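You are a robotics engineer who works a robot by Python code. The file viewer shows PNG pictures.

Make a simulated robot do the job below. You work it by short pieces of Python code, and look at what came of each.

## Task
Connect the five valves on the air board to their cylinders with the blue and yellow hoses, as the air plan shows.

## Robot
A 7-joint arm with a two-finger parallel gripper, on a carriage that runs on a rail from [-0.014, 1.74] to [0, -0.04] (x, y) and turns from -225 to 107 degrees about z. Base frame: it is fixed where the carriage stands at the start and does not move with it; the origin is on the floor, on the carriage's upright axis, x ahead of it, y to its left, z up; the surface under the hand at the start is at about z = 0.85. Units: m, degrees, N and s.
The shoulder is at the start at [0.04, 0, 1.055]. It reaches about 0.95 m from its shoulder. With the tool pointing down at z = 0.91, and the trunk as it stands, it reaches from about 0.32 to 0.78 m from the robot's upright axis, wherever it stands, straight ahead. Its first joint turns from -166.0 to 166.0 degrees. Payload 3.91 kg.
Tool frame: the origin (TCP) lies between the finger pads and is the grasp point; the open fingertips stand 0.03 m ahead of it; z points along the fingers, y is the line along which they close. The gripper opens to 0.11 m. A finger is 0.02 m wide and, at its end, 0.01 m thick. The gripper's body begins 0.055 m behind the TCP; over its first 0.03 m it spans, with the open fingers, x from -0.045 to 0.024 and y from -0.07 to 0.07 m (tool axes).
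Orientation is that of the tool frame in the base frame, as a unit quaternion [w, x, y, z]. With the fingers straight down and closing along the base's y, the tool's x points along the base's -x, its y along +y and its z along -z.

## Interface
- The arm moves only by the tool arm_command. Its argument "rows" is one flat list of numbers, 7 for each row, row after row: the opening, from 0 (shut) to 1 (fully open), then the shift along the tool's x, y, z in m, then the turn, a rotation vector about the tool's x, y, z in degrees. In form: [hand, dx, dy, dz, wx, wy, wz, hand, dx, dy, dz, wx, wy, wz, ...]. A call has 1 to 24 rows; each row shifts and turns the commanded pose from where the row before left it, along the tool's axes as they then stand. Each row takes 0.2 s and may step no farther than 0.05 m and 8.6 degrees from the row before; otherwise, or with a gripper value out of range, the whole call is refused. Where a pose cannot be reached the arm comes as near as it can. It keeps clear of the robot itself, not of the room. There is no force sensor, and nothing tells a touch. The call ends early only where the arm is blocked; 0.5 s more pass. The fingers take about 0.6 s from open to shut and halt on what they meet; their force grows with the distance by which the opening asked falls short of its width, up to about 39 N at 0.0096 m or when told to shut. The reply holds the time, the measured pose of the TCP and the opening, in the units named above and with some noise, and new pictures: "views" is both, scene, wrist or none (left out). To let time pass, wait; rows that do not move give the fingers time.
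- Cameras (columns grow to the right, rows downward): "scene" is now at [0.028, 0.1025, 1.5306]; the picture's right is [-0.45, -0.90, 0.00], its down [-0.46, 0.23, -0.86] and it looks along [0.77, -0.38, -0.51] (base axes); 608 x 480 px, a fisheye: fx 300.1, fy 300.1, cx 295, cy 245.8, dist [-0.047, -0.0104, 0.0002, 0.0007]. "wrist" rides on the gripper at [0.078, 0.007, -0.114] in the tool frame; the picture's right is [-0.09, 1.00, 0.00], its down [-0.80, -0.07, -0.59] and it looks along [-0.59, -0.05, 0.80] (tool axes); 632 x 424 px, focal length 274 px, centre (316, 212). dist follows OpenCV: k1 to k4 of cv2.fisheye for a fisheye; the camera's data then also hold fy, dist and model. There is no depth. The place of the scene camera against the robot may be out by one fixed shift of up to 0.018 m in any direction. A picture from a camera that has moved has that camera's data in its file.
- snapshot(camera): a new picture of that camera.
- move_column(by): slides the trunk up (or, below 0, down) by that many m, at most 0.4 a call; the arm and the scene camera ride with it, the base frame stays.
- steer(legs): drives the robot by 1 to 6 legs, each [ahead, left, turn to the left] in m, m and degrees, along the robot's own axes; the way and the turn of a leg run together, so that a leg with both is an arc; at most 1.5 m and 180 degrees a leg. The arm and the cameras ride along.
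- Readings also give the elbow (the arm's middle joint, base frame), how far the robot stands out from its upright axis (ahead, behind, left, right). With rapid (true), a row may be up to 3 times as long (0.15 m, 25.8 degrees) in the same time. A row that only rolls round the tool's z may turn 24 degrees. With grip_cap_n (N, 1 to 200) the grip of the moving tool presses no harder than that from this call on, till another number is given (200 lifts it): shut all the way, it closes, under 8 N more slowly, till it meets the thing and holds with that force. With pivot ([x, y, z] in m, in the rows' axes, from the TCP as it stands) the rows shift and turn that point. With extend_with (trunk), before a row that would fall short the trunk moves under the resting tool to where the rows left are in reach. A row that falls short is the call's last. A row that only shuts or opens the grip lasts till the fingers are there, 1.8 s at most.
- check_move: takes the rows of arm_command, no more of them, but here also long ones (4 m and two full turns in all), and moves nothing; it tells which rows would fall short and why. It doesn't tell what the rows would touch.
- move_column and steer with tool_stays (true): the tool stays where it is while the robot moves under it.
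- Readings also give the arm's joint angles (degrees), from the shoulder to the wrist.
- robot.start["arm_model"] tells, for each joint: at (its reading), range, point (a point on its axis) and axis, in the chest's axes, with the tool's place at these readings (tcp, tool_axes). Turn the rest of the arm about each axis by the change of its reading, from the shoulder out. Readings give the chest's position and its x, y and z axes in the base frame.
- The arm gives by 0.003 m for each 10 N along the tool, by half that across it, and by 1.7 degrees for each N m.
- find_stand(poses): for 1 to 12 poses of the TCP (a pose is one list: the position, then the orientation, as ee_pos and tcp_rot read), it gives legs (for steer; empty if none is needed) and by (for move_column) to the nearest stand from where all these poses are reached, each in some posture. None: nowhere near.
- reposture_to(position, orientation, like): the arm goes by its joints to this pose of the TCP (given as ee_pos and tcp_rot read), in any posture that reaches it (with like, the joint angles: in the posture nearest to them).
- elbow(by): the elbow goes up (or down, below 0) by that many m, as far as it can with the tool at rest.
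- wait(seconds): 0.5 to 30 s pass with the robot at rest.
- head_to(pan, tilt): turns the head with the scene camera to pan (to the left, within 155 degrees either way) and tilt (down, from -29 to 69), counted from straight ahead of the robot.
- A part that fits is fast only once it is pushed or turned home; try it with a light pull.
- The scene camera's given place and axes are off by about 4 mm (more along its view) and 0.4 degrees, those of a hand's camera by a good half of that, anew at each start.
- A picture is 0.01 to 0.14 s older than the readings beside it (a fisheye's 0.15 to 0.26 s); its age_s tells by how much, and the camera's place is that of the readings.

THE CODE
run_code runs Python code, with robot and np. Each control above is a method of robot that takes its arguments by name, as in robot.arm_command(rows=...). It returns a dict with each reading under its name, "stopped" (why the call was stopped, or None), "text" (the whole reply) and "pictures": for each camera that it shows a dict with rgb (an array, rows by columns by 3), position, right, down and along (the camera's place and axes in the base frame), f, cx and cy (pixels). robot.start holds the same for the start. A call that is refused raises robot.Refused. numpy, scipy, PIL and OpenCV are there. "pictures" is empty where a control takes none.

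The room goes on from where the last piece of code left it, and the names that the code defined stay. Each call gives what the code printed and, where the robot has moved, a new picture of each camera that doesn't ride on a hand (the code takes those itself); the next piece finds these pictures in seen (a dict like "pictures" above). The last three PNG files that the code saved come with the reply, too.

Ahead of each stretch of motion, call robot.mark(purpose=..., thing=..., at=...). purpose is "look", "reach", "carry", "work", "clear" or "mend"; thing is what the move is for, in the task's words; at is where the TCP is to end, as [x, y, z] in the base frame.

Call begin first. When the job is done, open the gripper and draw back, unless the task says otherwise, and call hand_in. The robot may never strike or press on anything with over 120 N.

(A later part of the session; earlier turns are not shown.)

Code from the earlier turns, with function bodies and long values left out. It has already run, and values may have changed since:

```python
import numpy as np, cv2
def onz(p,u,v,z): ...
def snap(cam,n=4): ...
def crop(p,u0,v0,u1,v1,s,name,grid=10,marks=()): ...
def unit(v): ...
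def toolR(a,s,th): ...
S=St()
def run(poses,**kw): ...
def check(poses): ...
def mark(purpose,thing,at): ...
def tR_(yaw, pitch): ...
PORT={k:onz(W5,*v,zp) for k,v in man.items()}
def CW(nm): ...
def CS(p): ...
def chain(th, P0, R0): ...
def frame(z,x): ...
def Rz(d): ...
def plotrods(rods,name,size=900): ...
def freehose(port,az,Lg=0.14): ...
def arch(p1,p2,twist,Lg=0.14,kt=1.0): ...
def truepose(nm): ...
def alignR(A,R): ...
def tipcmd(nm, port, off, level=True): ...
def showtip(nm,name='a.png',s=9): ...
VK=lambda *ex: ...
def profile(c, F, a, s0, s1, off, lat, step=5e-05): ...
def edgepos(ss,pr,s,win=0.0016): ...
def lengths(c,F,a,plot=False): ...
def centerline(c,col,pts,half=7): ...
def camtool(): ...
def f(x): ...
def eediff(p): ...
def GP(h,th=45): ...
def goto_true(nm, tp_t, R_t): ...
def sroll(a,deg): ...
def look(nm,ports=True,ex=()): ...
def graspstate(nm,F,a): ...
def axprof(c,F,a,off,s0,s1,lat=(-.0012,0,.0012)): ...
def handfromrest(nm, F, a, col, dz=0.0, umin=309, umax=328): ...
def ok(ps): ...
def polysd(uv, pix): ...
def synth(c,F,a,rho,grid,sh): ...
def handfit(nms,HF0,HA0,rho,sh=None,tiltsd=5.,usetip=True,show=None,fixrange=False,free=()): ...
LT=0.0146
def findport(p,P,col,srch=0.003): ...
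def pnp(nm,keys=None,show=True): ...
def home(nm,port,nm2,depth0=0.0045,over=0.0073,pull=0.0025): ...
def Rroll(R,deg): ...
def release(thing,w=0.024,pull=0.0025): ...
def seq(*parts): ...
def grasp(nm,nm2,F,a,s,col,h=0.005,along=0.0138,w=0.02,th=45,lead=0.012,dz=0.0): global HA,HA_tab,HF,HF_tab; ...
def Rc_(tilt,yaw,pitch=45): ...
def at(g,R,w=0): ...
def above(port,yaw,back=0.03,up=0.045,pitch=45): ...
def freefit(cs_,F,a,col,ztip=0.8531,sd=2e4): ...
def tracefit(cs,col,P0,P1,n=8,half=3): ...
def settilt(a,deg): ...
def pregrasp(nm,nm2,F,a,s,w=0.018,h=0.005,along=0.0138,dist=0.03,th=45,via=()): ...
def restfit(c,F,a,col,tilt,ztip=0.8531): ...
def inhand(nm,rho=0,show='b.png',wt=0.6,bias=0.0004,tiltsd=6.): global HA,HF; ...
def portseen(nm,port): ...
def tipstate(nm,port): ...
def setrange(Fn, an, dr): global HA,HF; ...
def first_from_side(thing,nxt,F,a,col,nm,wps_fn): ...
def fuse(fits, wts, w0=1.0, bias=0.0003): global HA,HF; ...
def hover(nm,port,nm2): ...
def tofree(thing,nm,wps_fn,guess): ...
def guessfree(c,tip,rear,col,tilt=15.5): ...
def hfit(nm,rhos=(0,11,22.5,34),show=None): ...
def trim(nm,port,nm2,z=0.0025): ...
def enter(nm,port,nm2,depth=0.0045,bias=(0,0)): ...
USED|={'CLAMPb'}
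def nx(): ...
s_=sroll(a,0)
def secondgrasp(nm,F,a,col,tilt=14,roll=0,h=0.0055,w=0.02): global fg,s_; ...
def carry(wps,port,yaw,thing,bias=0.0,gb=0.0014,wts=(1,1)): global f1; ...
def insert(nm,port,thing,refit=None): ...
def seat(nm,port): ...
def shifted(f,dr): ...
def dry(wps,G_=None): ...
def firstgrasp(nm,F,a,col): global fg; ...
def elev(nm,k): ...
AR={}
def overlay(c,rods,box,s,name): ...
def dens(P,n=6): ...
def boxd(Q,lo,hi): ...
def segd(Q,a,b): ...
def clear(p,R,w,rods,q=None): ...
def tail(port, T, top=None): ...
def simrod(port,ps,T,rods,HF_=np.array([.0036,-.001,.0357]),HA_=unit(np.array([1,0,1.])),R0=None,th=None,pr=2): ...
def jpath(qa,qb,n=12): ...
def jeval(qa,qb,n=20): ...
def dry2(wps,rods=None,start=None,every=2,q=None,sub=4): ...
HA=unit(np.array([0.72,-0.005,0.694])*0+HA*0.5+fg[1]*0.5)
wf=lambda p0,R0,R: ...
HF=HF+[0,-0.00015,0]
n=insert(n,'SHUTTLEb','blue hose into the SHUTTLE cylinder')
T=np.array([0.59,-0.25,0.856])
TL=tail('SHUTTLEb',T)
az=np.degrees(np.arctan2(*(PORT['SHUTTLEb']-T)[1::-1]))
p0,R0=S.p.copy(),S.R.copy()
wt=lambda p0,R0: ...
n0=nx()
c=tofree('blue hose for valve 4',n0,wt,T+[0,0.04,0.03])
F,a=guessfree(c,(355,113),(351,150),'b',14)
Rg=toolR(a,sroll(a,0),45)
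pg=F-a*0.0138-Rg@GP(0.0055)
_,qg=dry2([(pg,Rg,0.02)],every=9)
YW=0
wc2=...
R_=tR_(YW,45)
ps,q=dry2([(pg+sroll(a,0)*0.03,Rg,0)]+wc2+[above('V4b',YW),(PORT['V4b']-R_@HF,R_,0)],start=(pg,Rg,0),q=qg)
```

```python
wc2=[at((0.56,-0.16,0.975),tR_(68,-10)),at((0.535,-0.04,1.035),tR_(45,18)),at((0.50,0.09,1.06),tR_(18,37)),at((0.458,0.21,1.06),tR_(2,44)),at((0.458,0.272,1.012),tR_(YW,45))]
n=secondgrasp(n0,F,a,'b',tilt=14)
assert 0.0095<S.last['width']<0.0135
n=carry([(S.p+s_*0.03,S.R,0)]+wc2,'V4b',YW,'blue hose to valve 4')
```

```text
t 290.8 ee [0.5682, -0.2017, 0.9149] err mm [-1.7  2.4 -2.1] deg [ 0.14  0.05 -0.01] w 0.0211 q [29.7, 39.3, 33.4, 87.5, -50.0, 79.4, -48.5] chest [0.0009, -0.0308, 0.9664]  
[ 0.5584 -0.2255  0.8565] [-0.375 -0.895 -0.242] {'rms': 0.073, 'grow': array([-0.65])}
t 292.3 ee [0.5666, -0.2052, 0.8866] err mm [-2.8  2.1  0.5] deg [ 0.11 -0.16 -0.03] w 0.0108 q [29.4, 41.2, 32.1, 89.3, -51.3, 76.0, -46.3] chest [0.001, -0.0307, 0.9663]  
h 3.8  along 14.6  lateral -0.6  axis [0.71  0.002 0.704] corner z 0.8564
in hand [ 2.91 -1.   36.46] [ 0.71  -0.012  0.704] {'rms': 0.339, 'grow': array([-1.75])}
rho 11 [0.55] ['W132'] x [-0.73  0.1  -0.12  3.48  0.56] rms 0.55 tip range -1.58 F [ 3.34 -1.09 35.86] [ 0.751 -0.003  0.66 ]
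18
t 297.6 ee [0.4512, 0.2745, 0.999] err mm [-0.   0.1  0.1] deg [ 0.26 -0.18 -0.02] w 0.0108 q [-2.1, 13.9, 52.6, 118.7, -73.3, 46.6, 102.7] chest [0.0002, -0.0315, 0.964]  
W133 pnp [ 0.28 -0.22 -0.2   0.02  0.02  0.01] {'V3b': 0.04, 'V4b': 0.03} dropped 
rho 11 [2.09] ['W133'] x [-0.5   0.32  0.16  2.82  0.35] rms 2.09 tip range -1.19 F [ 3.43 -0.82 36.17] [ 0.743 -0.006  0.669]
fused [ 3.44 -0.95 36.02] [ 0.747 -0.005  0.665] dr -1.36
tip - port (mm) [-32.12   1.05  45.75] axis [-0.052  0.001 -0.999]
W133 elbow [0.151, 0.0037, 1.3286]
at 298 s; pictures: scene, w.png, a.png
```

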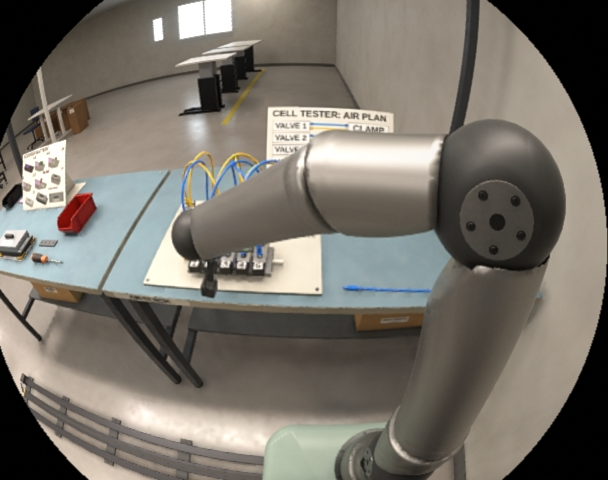

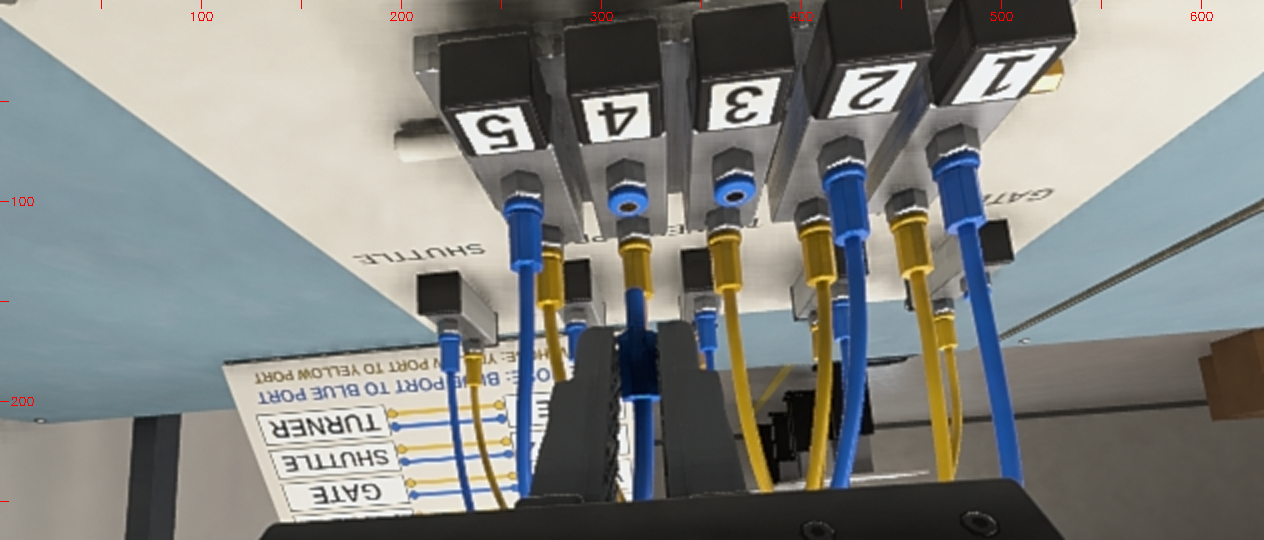

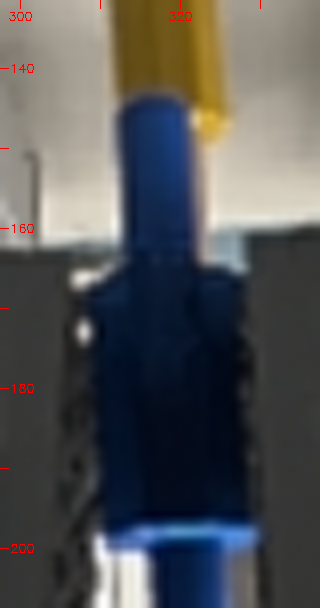

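```python
w_=unit(HF+HA*LT-camtool()['position']); HF=HF-w_*0.0005
n=insert(n,'V4b','blue hose into valve 4'); print(n,USED)
```

```text
tip - port (mm) [-32.58   1.07  45.94] axis [-0.052  0.001 -0.999]
t 298.8 ee [0.4819, 0.273, 0.9563] err mm [ 0.3 -0.4 -0.9] deg [-0.1  -0.15  0.06] w 0.0108 q [-6.3, 21.5, 47.2, 119.2, -88.0, 48.0, 113.8] chest [0.0004, -0.0314, 0.964]  
W134 pnp [-0.43 -0.83 -0.6   0.06  0.04 -0.01] {'GATEb': 0.04, 'V3b': 0.04, 'V4b': 0.11} dropped 
tip - port (mm) [ 0.05 -0.04  4.59] axis [-0.002 -0.006 -1.   ]
tip - port (mm) [ 0.05 -0.04  4.59] axis [-0.002 -0.006 -1.   ]
tip - port (mm) [ 0.05 -0.04  4.59] axis [-0.002 -0.006 -1.   ]
t 299.7 ee [0.4813, 0.2746, 0.9469] err mm [-0.3  1.2 -1.2] deg [-0.16 -0.41 -0.09] w 0.0108 q [-7.0, 22.5, 46.6, 119.6, -89.8, 48.5, 115.6] chest [0.0003, -0.0316, 0.9641]  
W135 pnp [-0.07  0.24  0.08 -0.01 -0.    0.  ] {'V3b': 0.02} dropped 
tip - port (mm) [ 0.63 -0.02 -3.09] axis [ 0.003 -0.008 -1.   ]
t 301.5 ee [0.4824, 0.2726, 0.9377] err mm [ 0.8 -0.8 -3.9] deg [ 0.14  0.1  -0.21] w 0.0108 q [-7.6, 23.5, 45.9, 120.0, -91.0, 48.4, 117.3] chest [0.0002, -0.0322, 0.9629]  
W136 pnp [ 0.17  0.23  0.   -0.01  0.01  0.  ] {'V3b': 0.02} dropped 
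tip - port (mm) [  0.59   0.13 -13.86] axis [-0.005 -0.003 -1.   ]
seat vs in-hand estimate: range -0.73 mm [ 0.18 -0.17 -0.74]
last W136 tab->true -1.86
W136 {'V1b', 'V3y', 'CLAMPb', 'CLAMPy', 'V4y', 'PROBEb', 'V5b', 'GATEy', 'V1y', 'PROBEy', 'TURNERy', 'TURNERb', 'V2y', 'V2b', 'SHUTTLEb', 'V5y', 'V4b', 'SHUTTLEy'}
at 302 s; pictures: scene, b.png, a.png
```

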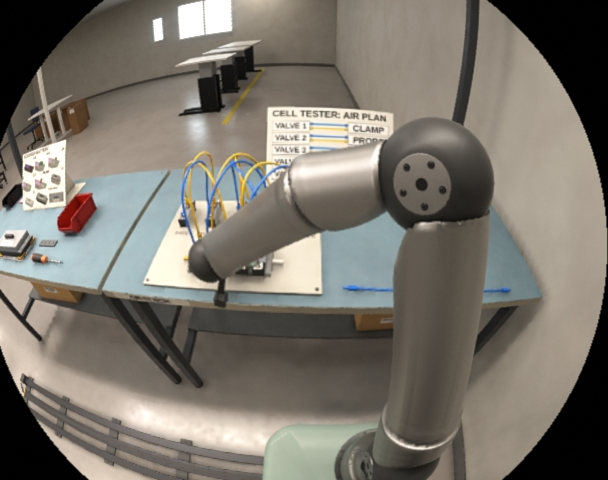

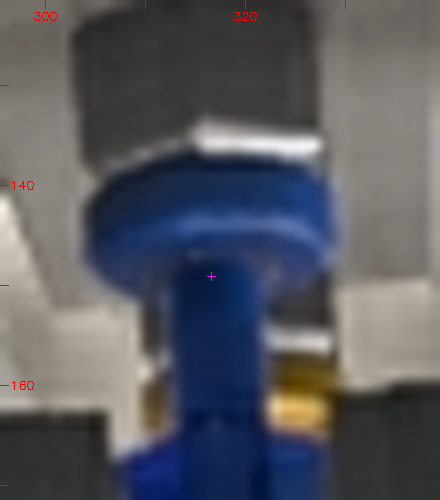

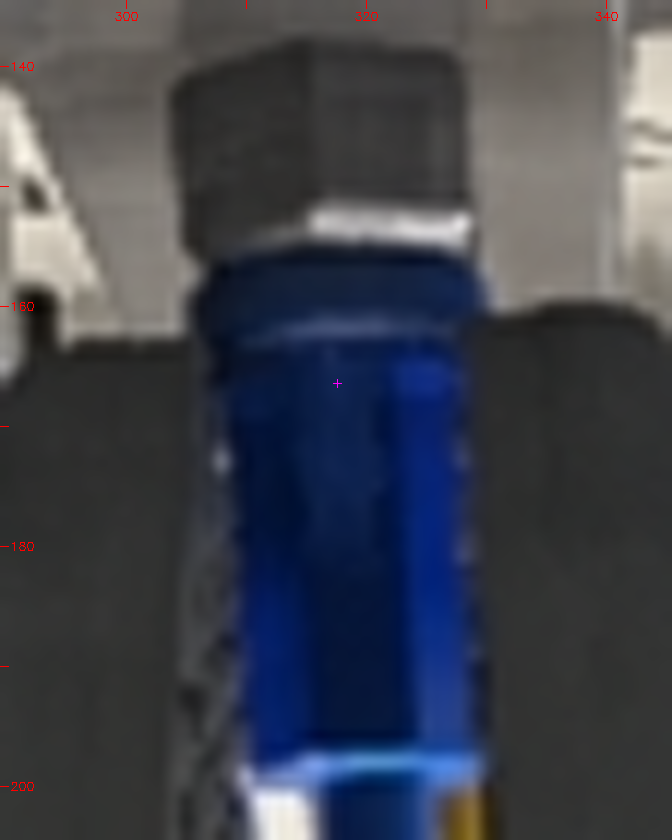

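```python
AR['A4b']=arch('SHUTTLEb','V4b',155)
F=np.array([0.451,0.020,0.8563]); a=unit(np.array([0.03,1,0])); R=toolR(a,(0,0,1),45); tgt=F-a*0.0138-R@GP(0.005); p0,R0=S.p.copy(),S.R.copy()
wf=lambda p0,R0,R:[(p0+[-0.045,-0.002,0.035],R0,0.022),(np.array([.432,.19,0.995]),Rc_(12,-18),0.022),(np.array([.442,.075,0.99]),Rc_(44,-50),0.022),(np.array([.449,.0,.958]),Rc_(75,-79),0.021)]
ps,q=dry2(wf(p0,R0,R)+[(tgt+[0,0,0.033]-a*0.01,R,0.021)],every=3); check(ps)
wc=[at((0.485,0.065,0.95),Rc_(56,-60)),at((0.485,0.16,0.985),Rc_(24,-22)),at((0.463,0.255,0.985),Rc_(6,-3)),at((0.463,0.305,0.982),Rc_(0,0))]
R_=tR_(0,45); print('carry 1')
ps2,q2=dry2([(tgt+[0,0,0.03],R,0)]+wc+[above('V3b',0),(PORT['V3b']-[0,0,.007]-R_@HF,R_,0)],start=(tgt,R,0),q=q)
T=np.array([0.46,-0.075,0.856]); a_=settilt(T-PORT['V3b'],14); Rg=toolR(a_,sroll(a_,0),45); pg=T-a_*0.028-Rg@GP(0.0055)
print('free end'); ps3,q3=dry2([(PORT['V3b']-R_@HF+[-.05,0,.04],R_,.024),(np.array([.41,.2,1.03]),tR_(20,25),.024),(np.array([.43,.07,1.02]),tR_(60,-10),.024),(pg+[0,.02,.06],Rg,.022),(pg,Rg,.02)],dict(AR,TL=tail('V3b',T)[2:]),start=ps2[-1],q=q2,every=3)
print('carry 2')
wa=[(pg+sroll(a_,0)*0.03,Rg,0),at((0.45,0.0,1.0),tR_(62,-15)),at((0.405,0.07,1.13),tR_(5,10))]
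ps4,q4=dry2(wa,start=(pg,Rg,0),q=q3,every=3)
DY=0.40; ps5=[(ps4[-1][0]+[0,DY*f,0],ps4[-1][1],0) for f in np.arange(1,11)/10]
for p_,R__,_ in ps5[1::2]: print(p_.round(3),clear(p_,R__,0,AR))
sv=S.last['chest position']; S.last['chest position']=list(np.array(sv)+[0,DY,0]); YW=-65; R_=tR_(YW,45)
wb=[at((0.50,0.54,1.15),tR_(-35,25)),at((0.61,0.545,1.09),tR_(-60,42))]
ps6,q6=dry2(wb+[above('GATEb',YW),(PORT['GATEb']-[0,0,.007]-R_@HF,R_,0)],start=ps5[-1],q=q4); S.last['chest position']=sv
rs=simrod('V3b',ps4+ps5+ps6,T,AR)
plotrods([(P,(200,200,200)) for P in rs[::2]]+[(P,(0,80,255) if k[-1]=='b' else (230,190,0)) for k,P in AR.items()]+[(rs[-1],(255,0,0))],'a.png')
```

```text
2 [0.434 0.229 0.986] [ -1.   7.  50. 126. -72.  42. 114.] 0.0 [(36, 'A5b', 'fing'), (39, 'A4b', 'fing')]
5 [0.435 0.156 0.994] [  8.  -3.  42. 129. -44.  30. 104.] 0.0 [(70, 'A5b', 'fing'), (84, 'A4b', 'body')]
8 [0.44  0.095 0.99 ] [  8.  -6.  27. 130.  -7.  27.  80.] 0.0 [(117, 'A5b', 'body'), (120, 'A4b', 'body')]
11 [0.445 0.045 0.978] [ 11.  -2.  15. 127.  23.  37.  58.] 0.0 [(166, 'A5b', 'fing'), (172, 'A4b', 'body')]
14 [0.449 0.004 0.956] [ 18.   7.   9. 123.  38.  53.  50.] 0.0 [(204, 'A5b', 'fing'), (208, 'A4b', 'cam')]
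17 [ 0.45  -0.018  0.912] [ 24.  20.   7. 120.  46.  64.  45.] 0.0 [(226, 'A5b', 'fing'), (232, 'A4b', 'fing')]
18 every row is in reach
carry 1
1 [0.455 0.005 0.921] [ 20.  16.   9. 122.  45.  57.  45.] 0.0 [(202, 'A5b', 'fing'), (211, 'A4b', 'body')]
3 [0.464 0.032 0.946] [ 15.   8.  11. 123.  38.  46.  49.] 0.0 [(175, 'A5b', 'fing'), (177, 'A4b', 'cam')]
5 [0.47  0.059 0.967] [  8.   3.  14. 124.  26.  35.  58.] 0.0 [(147, 'A4b', 'cam'), (150, 'A5b', 'fing')]
7 [0.471 0.09  0.981] [  3.   0.  17. 125.   7.  27.  69.] 0.0 [(115, 'A4b', 'body'), (120, 'A5b', 'fing')]
9 [0.468 0.123 0.991] [ -1.  -1.  22. 127. -16.  23.  84.] 0.0 [(84, 'A5b', 'body'), (86, 'A4b', 'body')]
11 [0.464 0.158 0.998] [ -4.  -1.  27. 127. -44.  23. 101.] 0.0 [(57, 'A5b', 'fing'), (70, 'A4b', 'body')]
13 [0.452 0.209 1.   ] [ -9.   2.  32. 126. -61.  30. 108.] 0.0 [(23, 'A5b', 'fing'), (45, 'A4b', 'fing')]
15 [0.441 0.277 0.998] [-17.  10.  36. 120. -69.  42. 104.] 0.0 [(32, 'A4b', 'fing'), (36, 'A5b', 'fing')]
17 [0.473 0.314 0.953] [-22.  22.  34. 113. -78.  46. 108.] 0.0 [(16, 'A2b', 'fing'), (19, 'A4b', 'fing')]
18 [0.482 0.314 0.932] [-22.  24.  33. 113. -82.  46. 112.] 0.0 [(16, 'A2b', 'fing'), (18, 'A4b', 'fing')]
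free end
2 [0.424 0.273 0.998] [-12.   7.  39. 120. -54.  38.  81.] 0.0 [(49, 'A4b', 'fing'), (49, 'A5b', 'fing')]
5 [0.414 0.184 1.027] [ -2.  -3.  29. 119.  -3.  43.   8.] 0.0 [(42, 'TL', 'fing'), (84, 'A5b', 'fing')]
8 [0.422 0.121 1.025] [  2.   2.  25. 112.  -3.  61. -20.] 0.0 [(32, 'TL', 'fing'), (119, 'A5b', 'body')]
11 [0.436 0.058 1.008] [  3.   9.  23. 108. -14.  73. -38.] 0.0 [(35, 'TL', 'fing'), (137, 'A4b', 'body')]
14 [ 0.461 -0.013  0.948] [  2.  17.  20. 111. -34.  70. -46.] 0.0 [(25, 'TL', 'fing'), (112, 'A4b', 'wrist')]
16 [ 0.464 -0.039  0.887] [  2.  22.  18. 116. -41.  63. -43.] 0.0 [(-5, 'TL', 'body'), (107, 'A4b', 'wrist')]
carry 2
2 [ 0.456 -0.02   0.978] [  7.  13.  20. 109. -25.  72. -47.] 0.0 [(147, 'A4b', 'fore'), (171, 'A4y', 'fore')]
5 [0.44  0.012 1.05 ] [ 11.   6.  23. 104. -11.  77. -36.] 0.0 [(180, 'A4b', 'body'), (184, 'A5b', 'body')]
8 [0.419 0.038 1.099] [ 11.  -2.  23. 104.  -3.  77. -18.] 0.0 [(174, 'A4b', 'body'), (185, 'A5b', 'body')]
11 [0.398 0.065 1.146] [ 12. -10.  24. 104.   3.  76.   3.] 0.0 [(192, 'A4b', 'body'), (205, 'A5b', 'body')]
12 [0.395 0.069 1.154] [ 12. -11.  24. 104.   3.  76.   7.] 0.0 [(197, 'A4b', 'body'), (209, 'A5b', 'fing')]
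[0.395 0.149 1.154] [(151, 'A4b', 'fing'), (153, 'A5b', 'fing')]
[0.395 0.229 1.154] [(125, 'A5b', 'fing'), (129, 'A4b', 'fing')]
[0.395 0.309 1.154] [(126, 'A5b', 'fing'), (128, 'A2b', 'fing')]
[0.395 0.389 1.154] [(122, 'A1b', 'fing'), (130, 'A2b', 'fing')]
[0.395 0.469 1.154] [(129, 'A1b', 'fing'), (164, 'A1y', 'fing')]
1 [0.421 0.492 1.159] [ 13.  -8.  31. 100.  -3.  74.  25.] 0.0 [(123, 'A1b', 'fing'), (154, 'A1y', 'fing')]
3 [0.456 0.523 1.166] [ 10.  -0.  38.  94. -16.  74.  52.] 0.0 [(126, 'A1b', 'fing'), (150, 'A1y', 'fing')]
5 [0.5   0.548 1.16 ] [  2.  10.  39.  86. -33.  80.  78.] 0.0 [(130, 'A1b', 'fing'), (144, 'A1y', 'fing')]
7 [0.559 0.559 1.129] [ -9.  23.  34.  78. -49.  87.  96.] 0.0 [(127, 'A1y', 'fing'), (128, 'A1b', 'fing')]
9 [0.615 0.555 1.067] [-15.  35.  28.  71. -57.  90. 108.] 0.0 [(98, 'A3y', 'fing'), (128, 'A1y', 'fing')]
11 [0.646 0.535 0.985] [-15.  42.  24.  72. -60.  85. 114.] 0.0 [(48, 'A3y', 'fing'), (106, 'A1b', 'fing')]
13 [0.659 0.511 0.924] [-13.  45.  22.  76. -62.  79. 118.] 0.0 [(23, 'A3y', 'fing'), (75, 'A1b', 'fing')]
1 tip [ 0.455 -0.065  0.911] chord 0.38 top 1.050 grip (16, 'body') [(6, 'A5b', [-0.005, 0.001, 0.003]), (7, 'A4b', [-0.007, 0.002, 0.002])]
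3 tip [ 0.443 -0.032  0.968] chord 0.35 top 1.085 grip (22, 'body') [(1, 'A5b', [-0.0, -0.001, -0.001]), (7, 'A4b', [-0.005, 0.0, 0.005])]
5 tip [ 0.429 -0.006  1.008] chord 0.34 top 1.107 grip (29, 'body') [(4, 'A5b', [0.004, 0.001, -0.002]), (11, 'A4b', [-0.006, 0.004, 0.009])]
7 tip [0.416 0.017 1.039] chord 0.33 top 1.125 grip (36, 'body') [(4, 'A5b', [0.003, -0.0, -0.003]), (16, 'A4b', [-0.006, 0.007, 0.013])]
9 tip [0.404 0.039 1.07 ] chord 0.32 top 1.146 grip (39, 'fing') [(4, 'A5b', [0.003, -0.0, -0.002]), (19, 'A4b', [-0.006, 0.012, 0.014])]
11 tip [0.393 0.062 1.1  ] chord 0.32 top 1.171 grip (40, 'fing') [(3, 'A5b', [0.002, 0.0, -0.002]), (20, 'A4b', [-0.0, 0.014, 0.014])]
13 tip [0.39  0.107 1.108] chord 0.29 top 1.184 grip (40, 'fing') [(5, 'A5b', [-0.004, 0.002, 0.003]), (33, 'A2b', [-0.01, -0.028, -0.014])]
15 tip [0.39  0.187 1.108] chord 0.24 top 1.194 grip (39, 'fing') [(5, 'A2b', [0.001, 0.005, -0.001]), (18, 'A2y', [-0.014, -0.01, 0.004])]
17 tip [0.39  0.267 1.108] chord 0.21 top 1.198 grip (39, 'fing') [(3, 'A2y', [-0.003, 0.0, -0.0]), (11, 'A3y', [-0.01, 0.002, 0.004])]
19 tip [0.39  0.348 1.109] chord 0.21 top 1.195 grip (39, 'fing') [(3, 'A2y', [-0.003, 0.001, 0.001]), (9, 'A1b', [-0.003, -0.009, 0.001])]
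21 tip [0.39  0.428 1.108] chord 0.24 top 1.186 grip (40, 'fing') [(2, 'A1y', [0.002, 0.0, 0.0]), (8, 'A2y', [-0.005, 0.005, 0.003])]
23 tip [0.4   0.475 1.11 ] chord 0.26 top 1.182 grip (42, 'fing') [(5, 'A1y', [0.003, 0.001, -0.004]), (11, 'A2y', [-0.009, 0.003, 0.005])]
25 tip [0.439 0.505 1.116] chord 0.27 top 1.190 grip (43, 'fing') [(2, 'A1y', [0.001, -0.001, -0.001]), (7, 'A2y', [-0.005, 0.004, 0.0])]
27 tip [0.48  0.533 1.12 ] chord 0.29 top 1.196 grip (44, 'fing') [(5, 'A1b', [-0.001, 0.003, -0.003]), (6, 'A2y', [-0.005, 0.001, 0.002])]
29 tip [0.535 0.545 1.102] chord 0.29 top 1.188 grip (44, 'fing') [(1, 'A2y', [-0.0, 0.001, 0.001]), (5, 'A1b', [0.002, -0.004, 0.002])]
31 tip [0.6   0.544 1.061] chord 0.28 top 1.164 grip (43, 'fing') [(2, 'A3y', [0.001, 0.0, 0.002]), (5, 'A2y', [0.003, -0.002, -0.004])]
33 tip [0.64  0.526 0.985] chord 0.26 top 1.126 grip (39, 'fing') [(6, 'A1y', [-0.001, -0.003, 0.005]), (9, 'A2y', [0.007, -0.002, -0.005])]
35 tip [0.663 0.499 0.904] chord 0.25 top 1.100 grip (26, 'body') [(5, 'A1y', [-0.003, 0.002, 0.004]), (13, 'A1b', [0.003, 0.003, -0.012])]
36 tip [0.667 0.491 0.883] chord 0.25 top 1.089 grip (19, 'body') [(5, 'A2b', [0.005, -0.0, -0.0]), (12, 'A1b', [0.009, -0.001, -0.009])]
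at 302 s; pictures: scene, a.png
```

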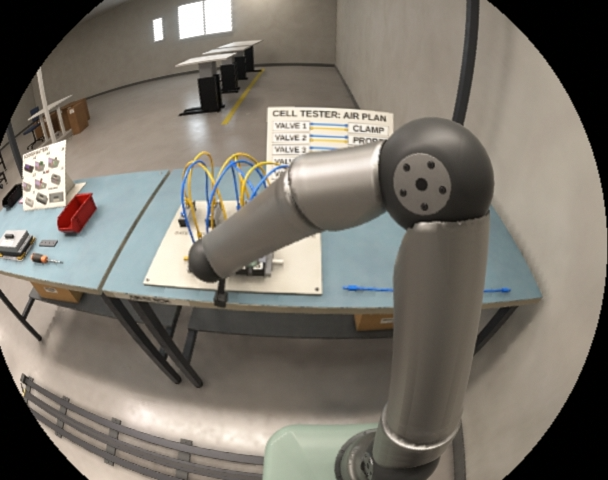

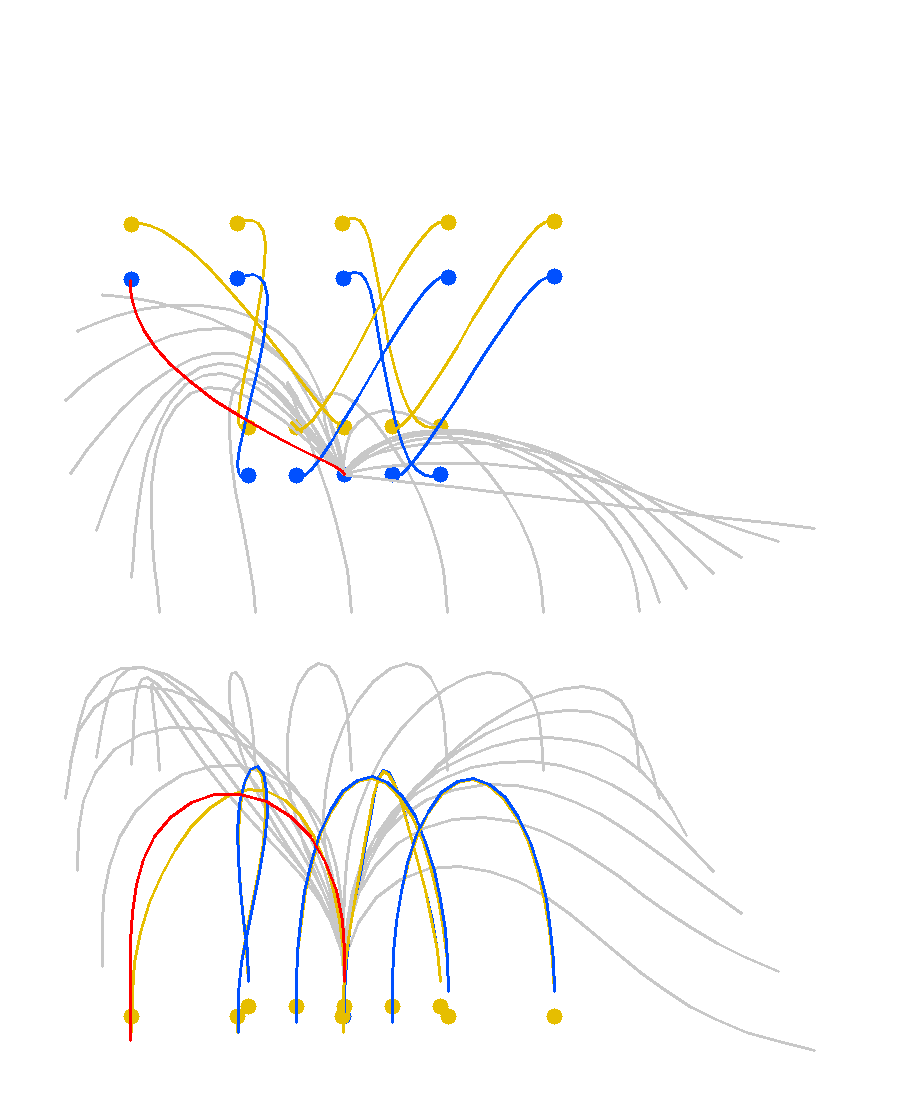

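```python
n0=nx(); F,a=first_from_side('blue hose in valve 4','blue hose for valve 3',F,a,'b',n0,wf); print(n0)
```

```text
20
t 302.2 ee [0.4803, 0.2756, 0.94] err mm [-1.3  2.2  0.9] deg [ 0.14  0.21 -0.21] w 0.024 q [-7.6, 23.5, 46.0, 119.9, -90.6, 48.4, 117.0] chest [-0.0003, -0.0323, 0.9634]  
t 306.1 ee [0.449, -0.0189, 0.9116] err mm [-1.4 -0.6  0.1] deg [-0.07  0.08 -0.18] w 0.0219 q [23.4, 20.1, 6.3, 120.2, 46.7, 63.8, 44.2] chest [-0.0002, -0.0325, 0.9633]  
[0.4511 0.0195 0.8563] [ 0.028  1.    -0.   ] {'rms': 0.15, 'grow': array([-0.13])}
W137
at 306 s; pictures: scene, w.png
```

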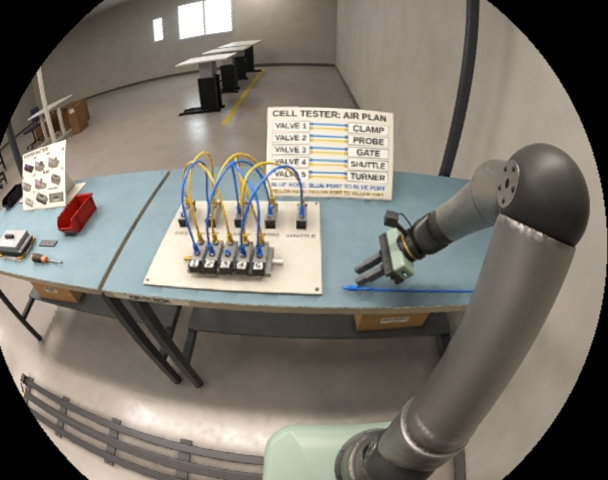

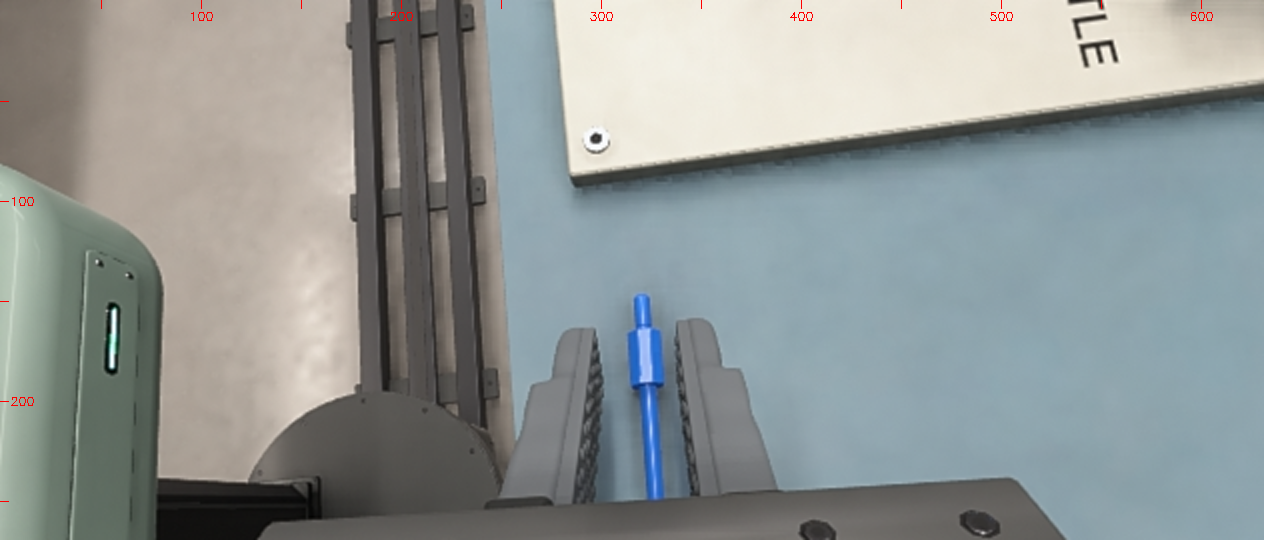

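```python
n=firstgrasp(n0,F,a,'b')
n=carry([(S.p+[0,0,0.03],S.R,0)]+wc,'V3b',0,'blue hose to valve 3',bias=-0.0003,gb=0.0014)
```

```text
t 308.0 ee [0.4505, -0.0053, 0.879] err mm [-1.2  1.9  0.5] deg [ 0.1  -0.06 -0.05] w 0.0104 q [22.6, 23.8, 7.3, 121.6, 49.1, 59.4, 40.5] chest [-0.0003, -0.0323, 0.9633]  
h 5.2  along 11.8  lateral -0.4  axis [0.707 0.003 0.707] corner z 0.8511
in hand [ 2.63 -0.98 33.78] [ 0.707 -0.004  0.707] {'rms': 0.263, 'grow': array([-0.23])}
rho 0 [1.47] ['W138'] x [ 0.99 -0.06 -0.02  2.01  0.51] rms 1.47 tip range +0.50 F [ 2.12 -1.04 34.62] [0.731 0.005 0.683]
18
t 312.1 ee [0.4517, 0.3139, 0.997] err mm [-0.9 -0.3  0.2] deg [-0.06 -0.03 -0.15] w 0.0104 q [-22.7, 15.9, 34.3, 113.0, -69.6, 47.4, 101.7] chest [0.0003, -0.0316, 0.9638]  
W139 pnp [ 0.5  -0.39 -0.15  0.04  0.04 -0.  ] {'GATEb': 0.01, 'V3b': 0.03} dropped 
rho 11 [2.16] ['W139'] x [ 0.13 -0.28  0.21  0.32 -0.01] rms 2.16 tip range +0.04 F [ 2.33 -0.77 33.76] [ 0.711 -0.004  0.703]
fused [ 2.61 -0.87 33.43] [0.721 0.    0.693] dr -0.59
tip - port (mm) [-31.19   1.01  46.25] axis [-0.016  0.003 -1.   ]
W139 elbow [0.1537, 0.0391, 1.3186]
at 312 s; pictures: scene, w.png, a.png
```

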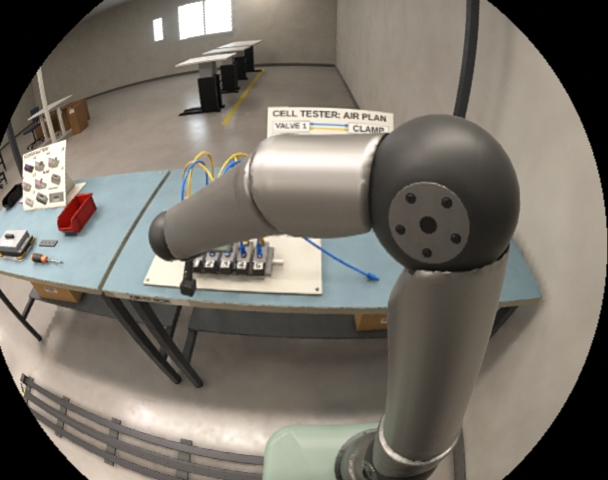

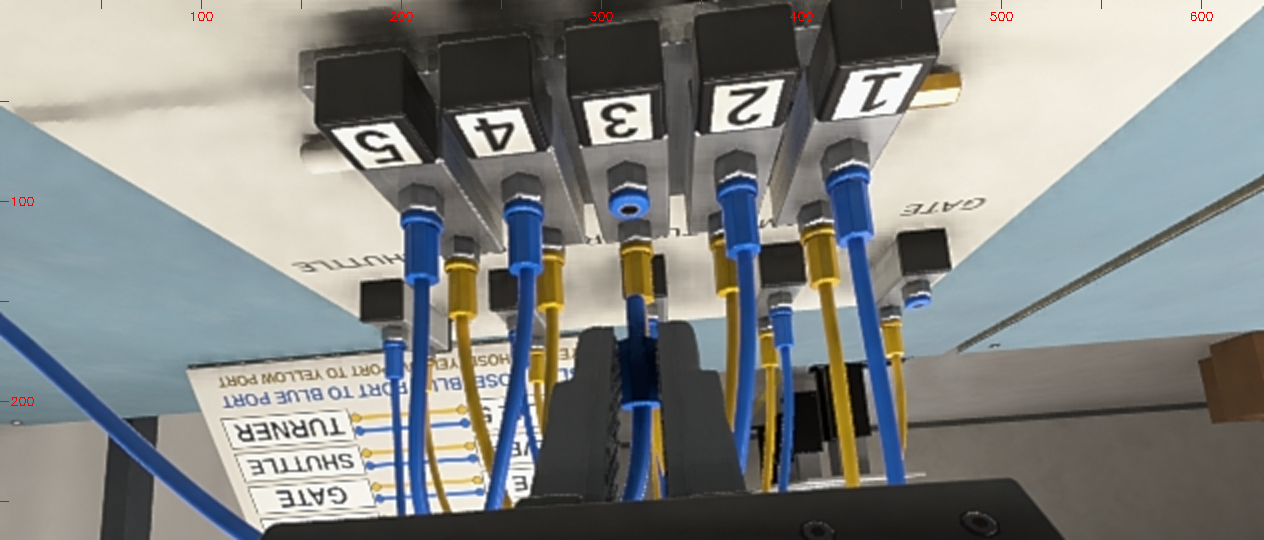

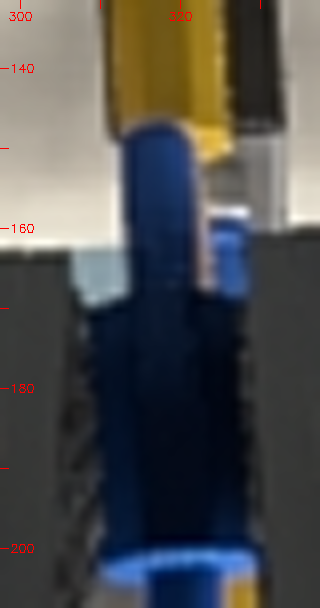

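```python
n=insert(n,'V3b','blue hose into valve 3'); print(n,USED)
```

```text
tip - port (mm) [-31.19   1.01  46.25] axis [-0.016  0.003 -1.   ]
t 313.4 ee [0.4801, 0.3151, 0.9542] err mm [-3.   1.8 -1.5] deg [ 0.22 -0.1  -0.1 ] w 0.0104 q [-22.7, 22.1, 32.4, 112.7, -79.2, 45.8, 109.1] chest [0.0006, -0.0315, 0.9639]  
W140 pnp [-0.38  0.32  0.08 -0.02 -0.02 -0.01] {'V3b': 0.03} dropped 
tip - port (mm) [-2.43  1.03  5.29] axis [-0.001  0.004 -1.   ]
tip - port (mm) [-2.43  1.03  5.29] axis [-0.001  0.004 -1.   ]
t 314.1 ee [0.4828, 0.3133, 0.9524] err mm [-2.8  1.  -0.5] deg [ 0.26 -0.1  -0.21] w 0.0104 q [-22.5, 22.4, 32.1, 112.8, -79.7, 45.4, 109.4] chest [0.0004, -0.0315, 0.9639]  
W141 pnp [-0.05 -0.72 -0.23  0.06  0.02 -0.03] {'GATEb': 0.03, 'V3b': 0.02} dropped 
tip - port (mm) [ 0.59 -0.86  2.32] axis [-0.001  0.004 -1.   ]
tip - port (mm) [ 0.59 -0.86  2.32] axis [-0.001  0.004 -1.   ]
tip - port (mm) [ 0.59 -0.86  2.32] axis [-0.001  0.004 -1.   ]
t 315.3 ee [0.4838, 0.3142, 0.9469] err mm [-1.2  1.1  0.9] deg [ 0.32 -0.25 -0.06] w 0.0104 q [-23.0, 23.0, 31.8, 113.0, -80.8, 45.5, 110.6] chest [0.0002, -0.0316, 0.964]  
W142 no ports
tip - port (mm) [ 0.66  0.15 -2.9 ] axis [ 0.003  0.004 -1.   ]
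t 317.1 ee [0.4838, 0.3132, 0.9382] err mm [-1.2  0.1 -1.3] deg [ 0.32  0.01 -0.06] w 0.0104 q [-23.4, 23.7, 31.2, 113.4, -81.8, 45.2, 111.9] chest [0.0004, -0.0314, 0.9635]  
W143 no ports
tip - port (mm) [  0.62  -0.24 -11.38] axis [-0.002  0.003 -1.   ]
seat vs in-hand estimate: range -0.05 mm [1.98 0.28 1.  ]
last W143 tab->true -0.34
W143 {'V1b', 'V3y', 'CLAMPb', 'CLAMPy', 'V4y', 'PROBEb', 'V5b', 'GATEy', 'V1y', 'PROBEy', 'TURNERy', 'TURNERb', 'V2y', 'V2b', 'SHUTTLEb', 'V5y', 'V4b', 'SHUTTLEy'}
at 317 s; pictures: scene, b.png, a.png
```

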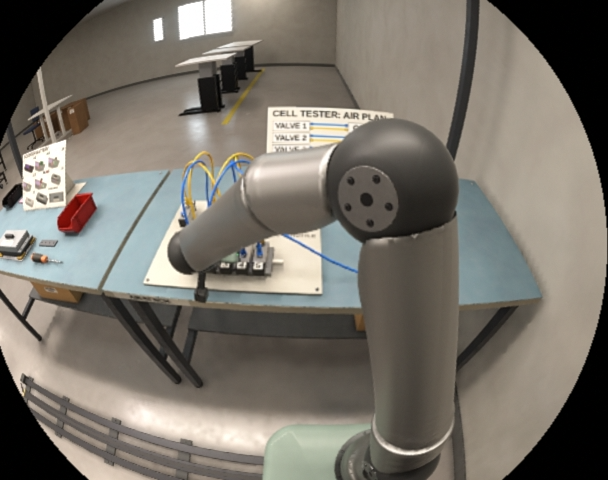

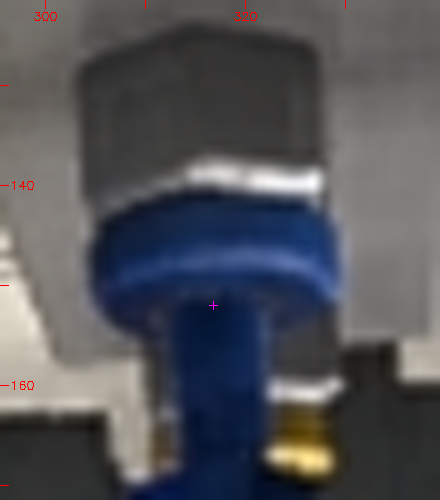

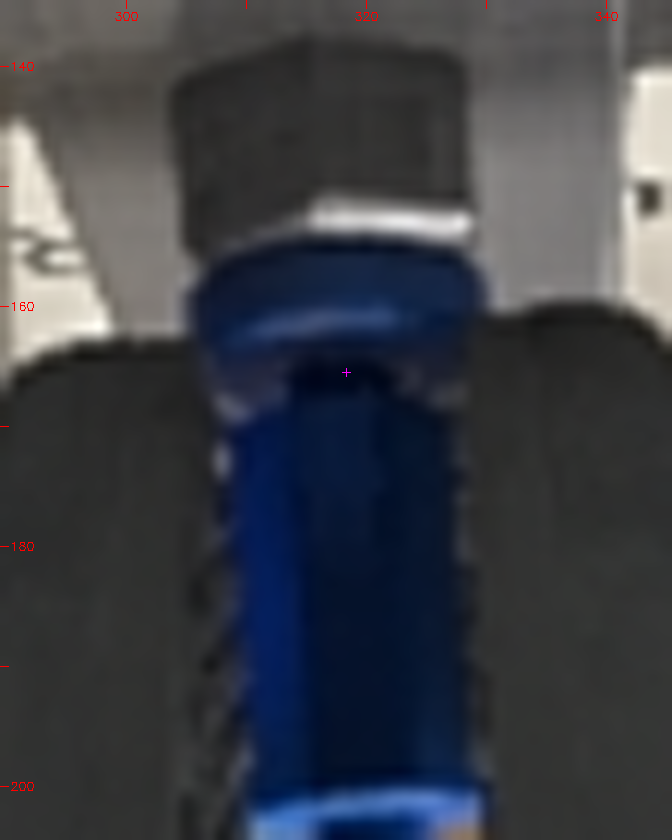

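```python
mark('mend','blue hose in valve 3, not yet home',S.p+[0,0,0.0023])
p0=S.p.copy(); run([(p0+[0,0,-0.001],S.R,0.016),(p0+[0,0,-0.001],S.R,0.016),(p0+[0,0,0.0024],S.R,0.016),(p0+[0,0,0.0024],S.R,0.016),(p0+[0,0,0.0024],S.R,0.0)])
HF=HF+HA*0.0036; n=nx(); c=look(n,ports=False); crop(c,290,130,346,205,12,'a.png'); tipstate(n,'V3b'); print(n)
```

```text
t 319.1 ee [0.4841, 0.3126, 0.9428] err mm [-0.9 -0.5  0.9] deg [ 0.22  0.26 -0.1 ] w 0.0104 q [-23.1, 23.4, 31.4, 113.1, -80.9, 45.1, 110.8] chest [0.0004, -0.0315, 0.9639]  
tip - port (mm) [  1.61  -0.39 -11.47] axis [-0.005  0.004 -1.   ]
W144
at 319 s; pictures: scene, a.png
```

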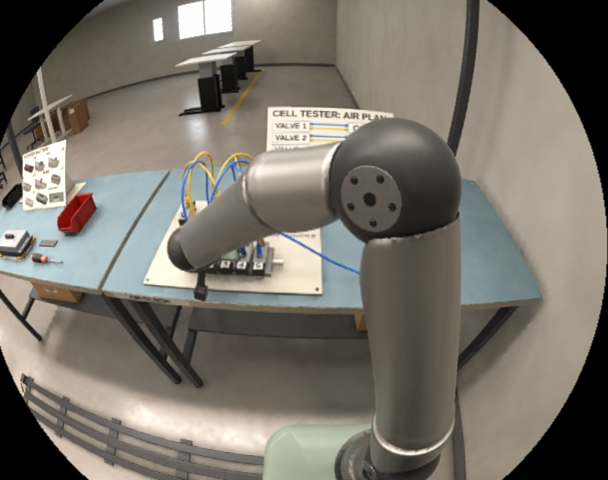

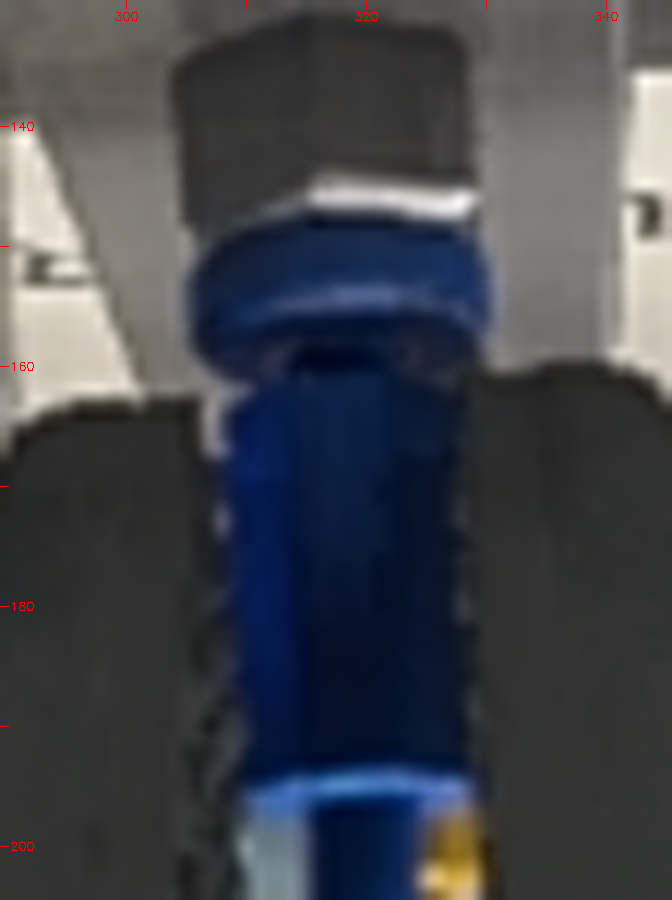

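```python
mark('work','blue hose into valve 3',S.p+[0,0,-0.0025])
n3=nx(); d=home(n,'V3b',n3,depth0=0.0116); n=n3; print(n)
```

```text
t 320.9 ee [0.4849, 0.3133, 0.9396] err mm [-0.1  0.2 -2.9] deg [-0.01  0.11 -0.45] w 0.0104 q [-23.5, 23.8, 31.2, 112.8, -80.7, 45.7, 110.7] chest [0.0005, -0.0315, 0.9635]  
W145 no ports
tip - port (mm) [  1.83  -0.06 -12.83] axis [-0.005 -0.004 -1.   ]
seat vs in-hand estimate: range -1.62 mm [ 1.82 -0.01 -0.9 ]
W145
at 321 s; pictures: scene, a.png
```

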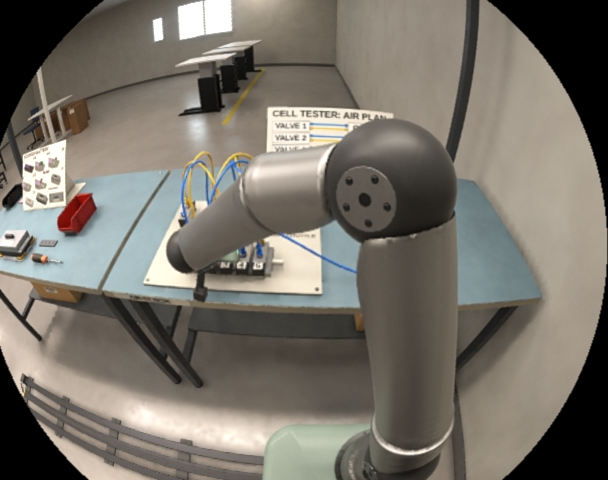

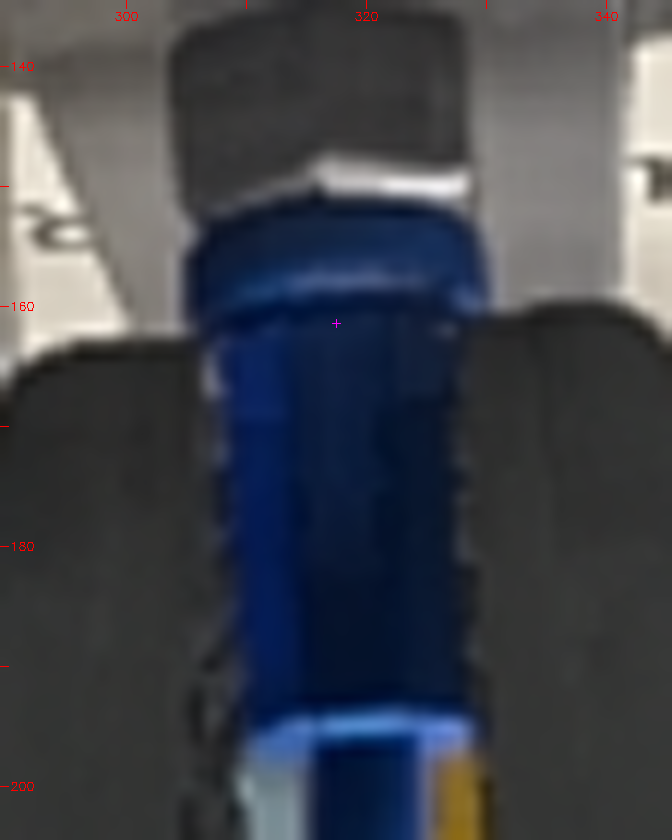

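```python
USED.add('V3b')
cs=CS(snap('scene',1)); T=onz(cs,379,280.5,.856); print(T)
TL=tail('V3b',T); az=np.degrees(np.arctan2(*(PORT['V3b']-T)[1::-1])); print(az)
p0,R0=S.p.copy(),S.R.copy()
wt=lambda p0,R0:[(p0+[-0.055,-0.002,0.04],tR_(0,43),0.024),(np.array([.41,.2,1.03]),tR_(20,22),0.024),(np.array([.435,.08,1.03]),tR_(58,-10),0.024),(np.array([T[0]+0.004,T[1]+0.062,0.985]),tR_(az,-25),0.022)]
ps,q=dry2(wt(p0,R0),dict(AR,TL=TL[2:]),every=1); assert q[5]>40
n0=nx(); c=tofree('blue hose for valve 3',n0,wt,T+[0,0.04,0.03]); print(n0)
```

```text
[ 0.4750389  -0.06313022  0.856     ]
85.5091556810801
0 [0.468 0.313 0.955] [-23.  21.  33. 114. -77.  46. 108.] 0.0 [(19, 'A2b', 'fing'), (19, 'A4b', 'fing')]
1 [0.435 0.304 0.981] [-21.  14.  36. 116. -67.  45. 100.] 0.0 [(38, 'A4b', 'fing'), (42, 'TL', 'fing')]
2 [0.423 0.274 0.998] [-13.   7.  38. 119. -50.  39.  79.] 0.0 [(50, 'A5b', 'fing'), (51, 'A4b', 'fing')]
3 [0.417 0.244 1.011] [ -6.   2.  38. 120. -30.  36.  52.] 0.0 [(57, 'A5b', 'fing'), (62, 'TL', 'fing')]
4 [0.414 0.215 1.022] [ -3.  -1.  34. 119. -13.  40.  28.] 0.0 [(58, 'TL', 'fing'), (71, 'A5b', 'fing')]
5 [0.414 0.19  1.028] [ -1.  -2.  31. 117.  -5.  45.  11.] 0.0 [(52, 'TL', 'fing'), (81, 'A5b', 'fing')]
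6 [0.417 0.169 1.03 ] [  1.  -1.  29. 115.  -2.  52.  -0.] 0.0 [(46, 'TL', 'fing'), (93, 'A5b', 'fing')]
7 [0.42  0.149 1.031] [  2.   1.  28. 113.  -2.  57.  -9.] 0.0 [(40, 'TL', 'fing'), (105, 'A5b', 'fing')]
8 [0.425 0.129 1.031] [  3.   3.  27. 110.  -3.  63. -16.] 0.0 [(35, 'TL', 'fing'), (113, 'A4b', 'body')]
9 [0.429 0.11  1.03 ] [  4.   5.  27. 108.  -5.  68. -23.] 0.0 [(32, 'TL', 'fing'), (119, 'A4b', 'body')]
10 [0.434 0.091 1.028] [  4.   7.  26. 106.  -9.  72. -30.] 0.0 [(31, 'TL', 'fing'), (126, 'A4b', 'body')]
11 [0.442 0.071 1.023] [  5.  10.  26. 105. -13.  75. -36.] 0.0 [(31, 'TL', 'fing'), (126, 'A4b', 'body')]
12 [0.451 0.05  1.014] [  5.  12.  26. 105. -17.  76. -41.] 0.0 [(31, 'TL', 'fing'), (126, 'A4b', 'body')]
13 [0.463 0.03  1.002] [  5.  13.  25. 105. -23.  75. -47.] 0.0 [(33, 'TL', 'fing'), (128, 'A4b', 'body')]
14 [0.474 0.009 0.991] [  6.  15.  24. 106. -28.  74. -52.] 0.0 [(37, 'TL', 'fing'), (122, 'A4b', 'fore')]
15 [ 0.479 -0.001  0.985] [  6.  16.  24. 106. -31.  73. -55.] 0.0 [(40, 'TL', 'fing'), (120, 'A4b', 'fore')]
18
t 321.6 ee [0.4844, 0.3148, 0.9412] err mm [-0.6  1.7  1.2] deg [-0.02 -0.1   0.17] w 0.024 q [-23.6, 23.7, 31.1, 113.1, -81.6, 45.4, 111.3] chest [0.0004, -0.0315, 0.9639]  
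t 325.3 ee [0.4771, 0.0014, 0.9841] err mm [-1.9  2.5 -0.9] deg [-0.17  0.34  0.02] w 0.0225 q [9.3, 16.5, 28.8, 106.2, -32.1, 73.5, -53.0] chest [0.0003, -0.0321, 0.9652]  
W146
at 325 s; pictures: scene, w.png, a.png
```

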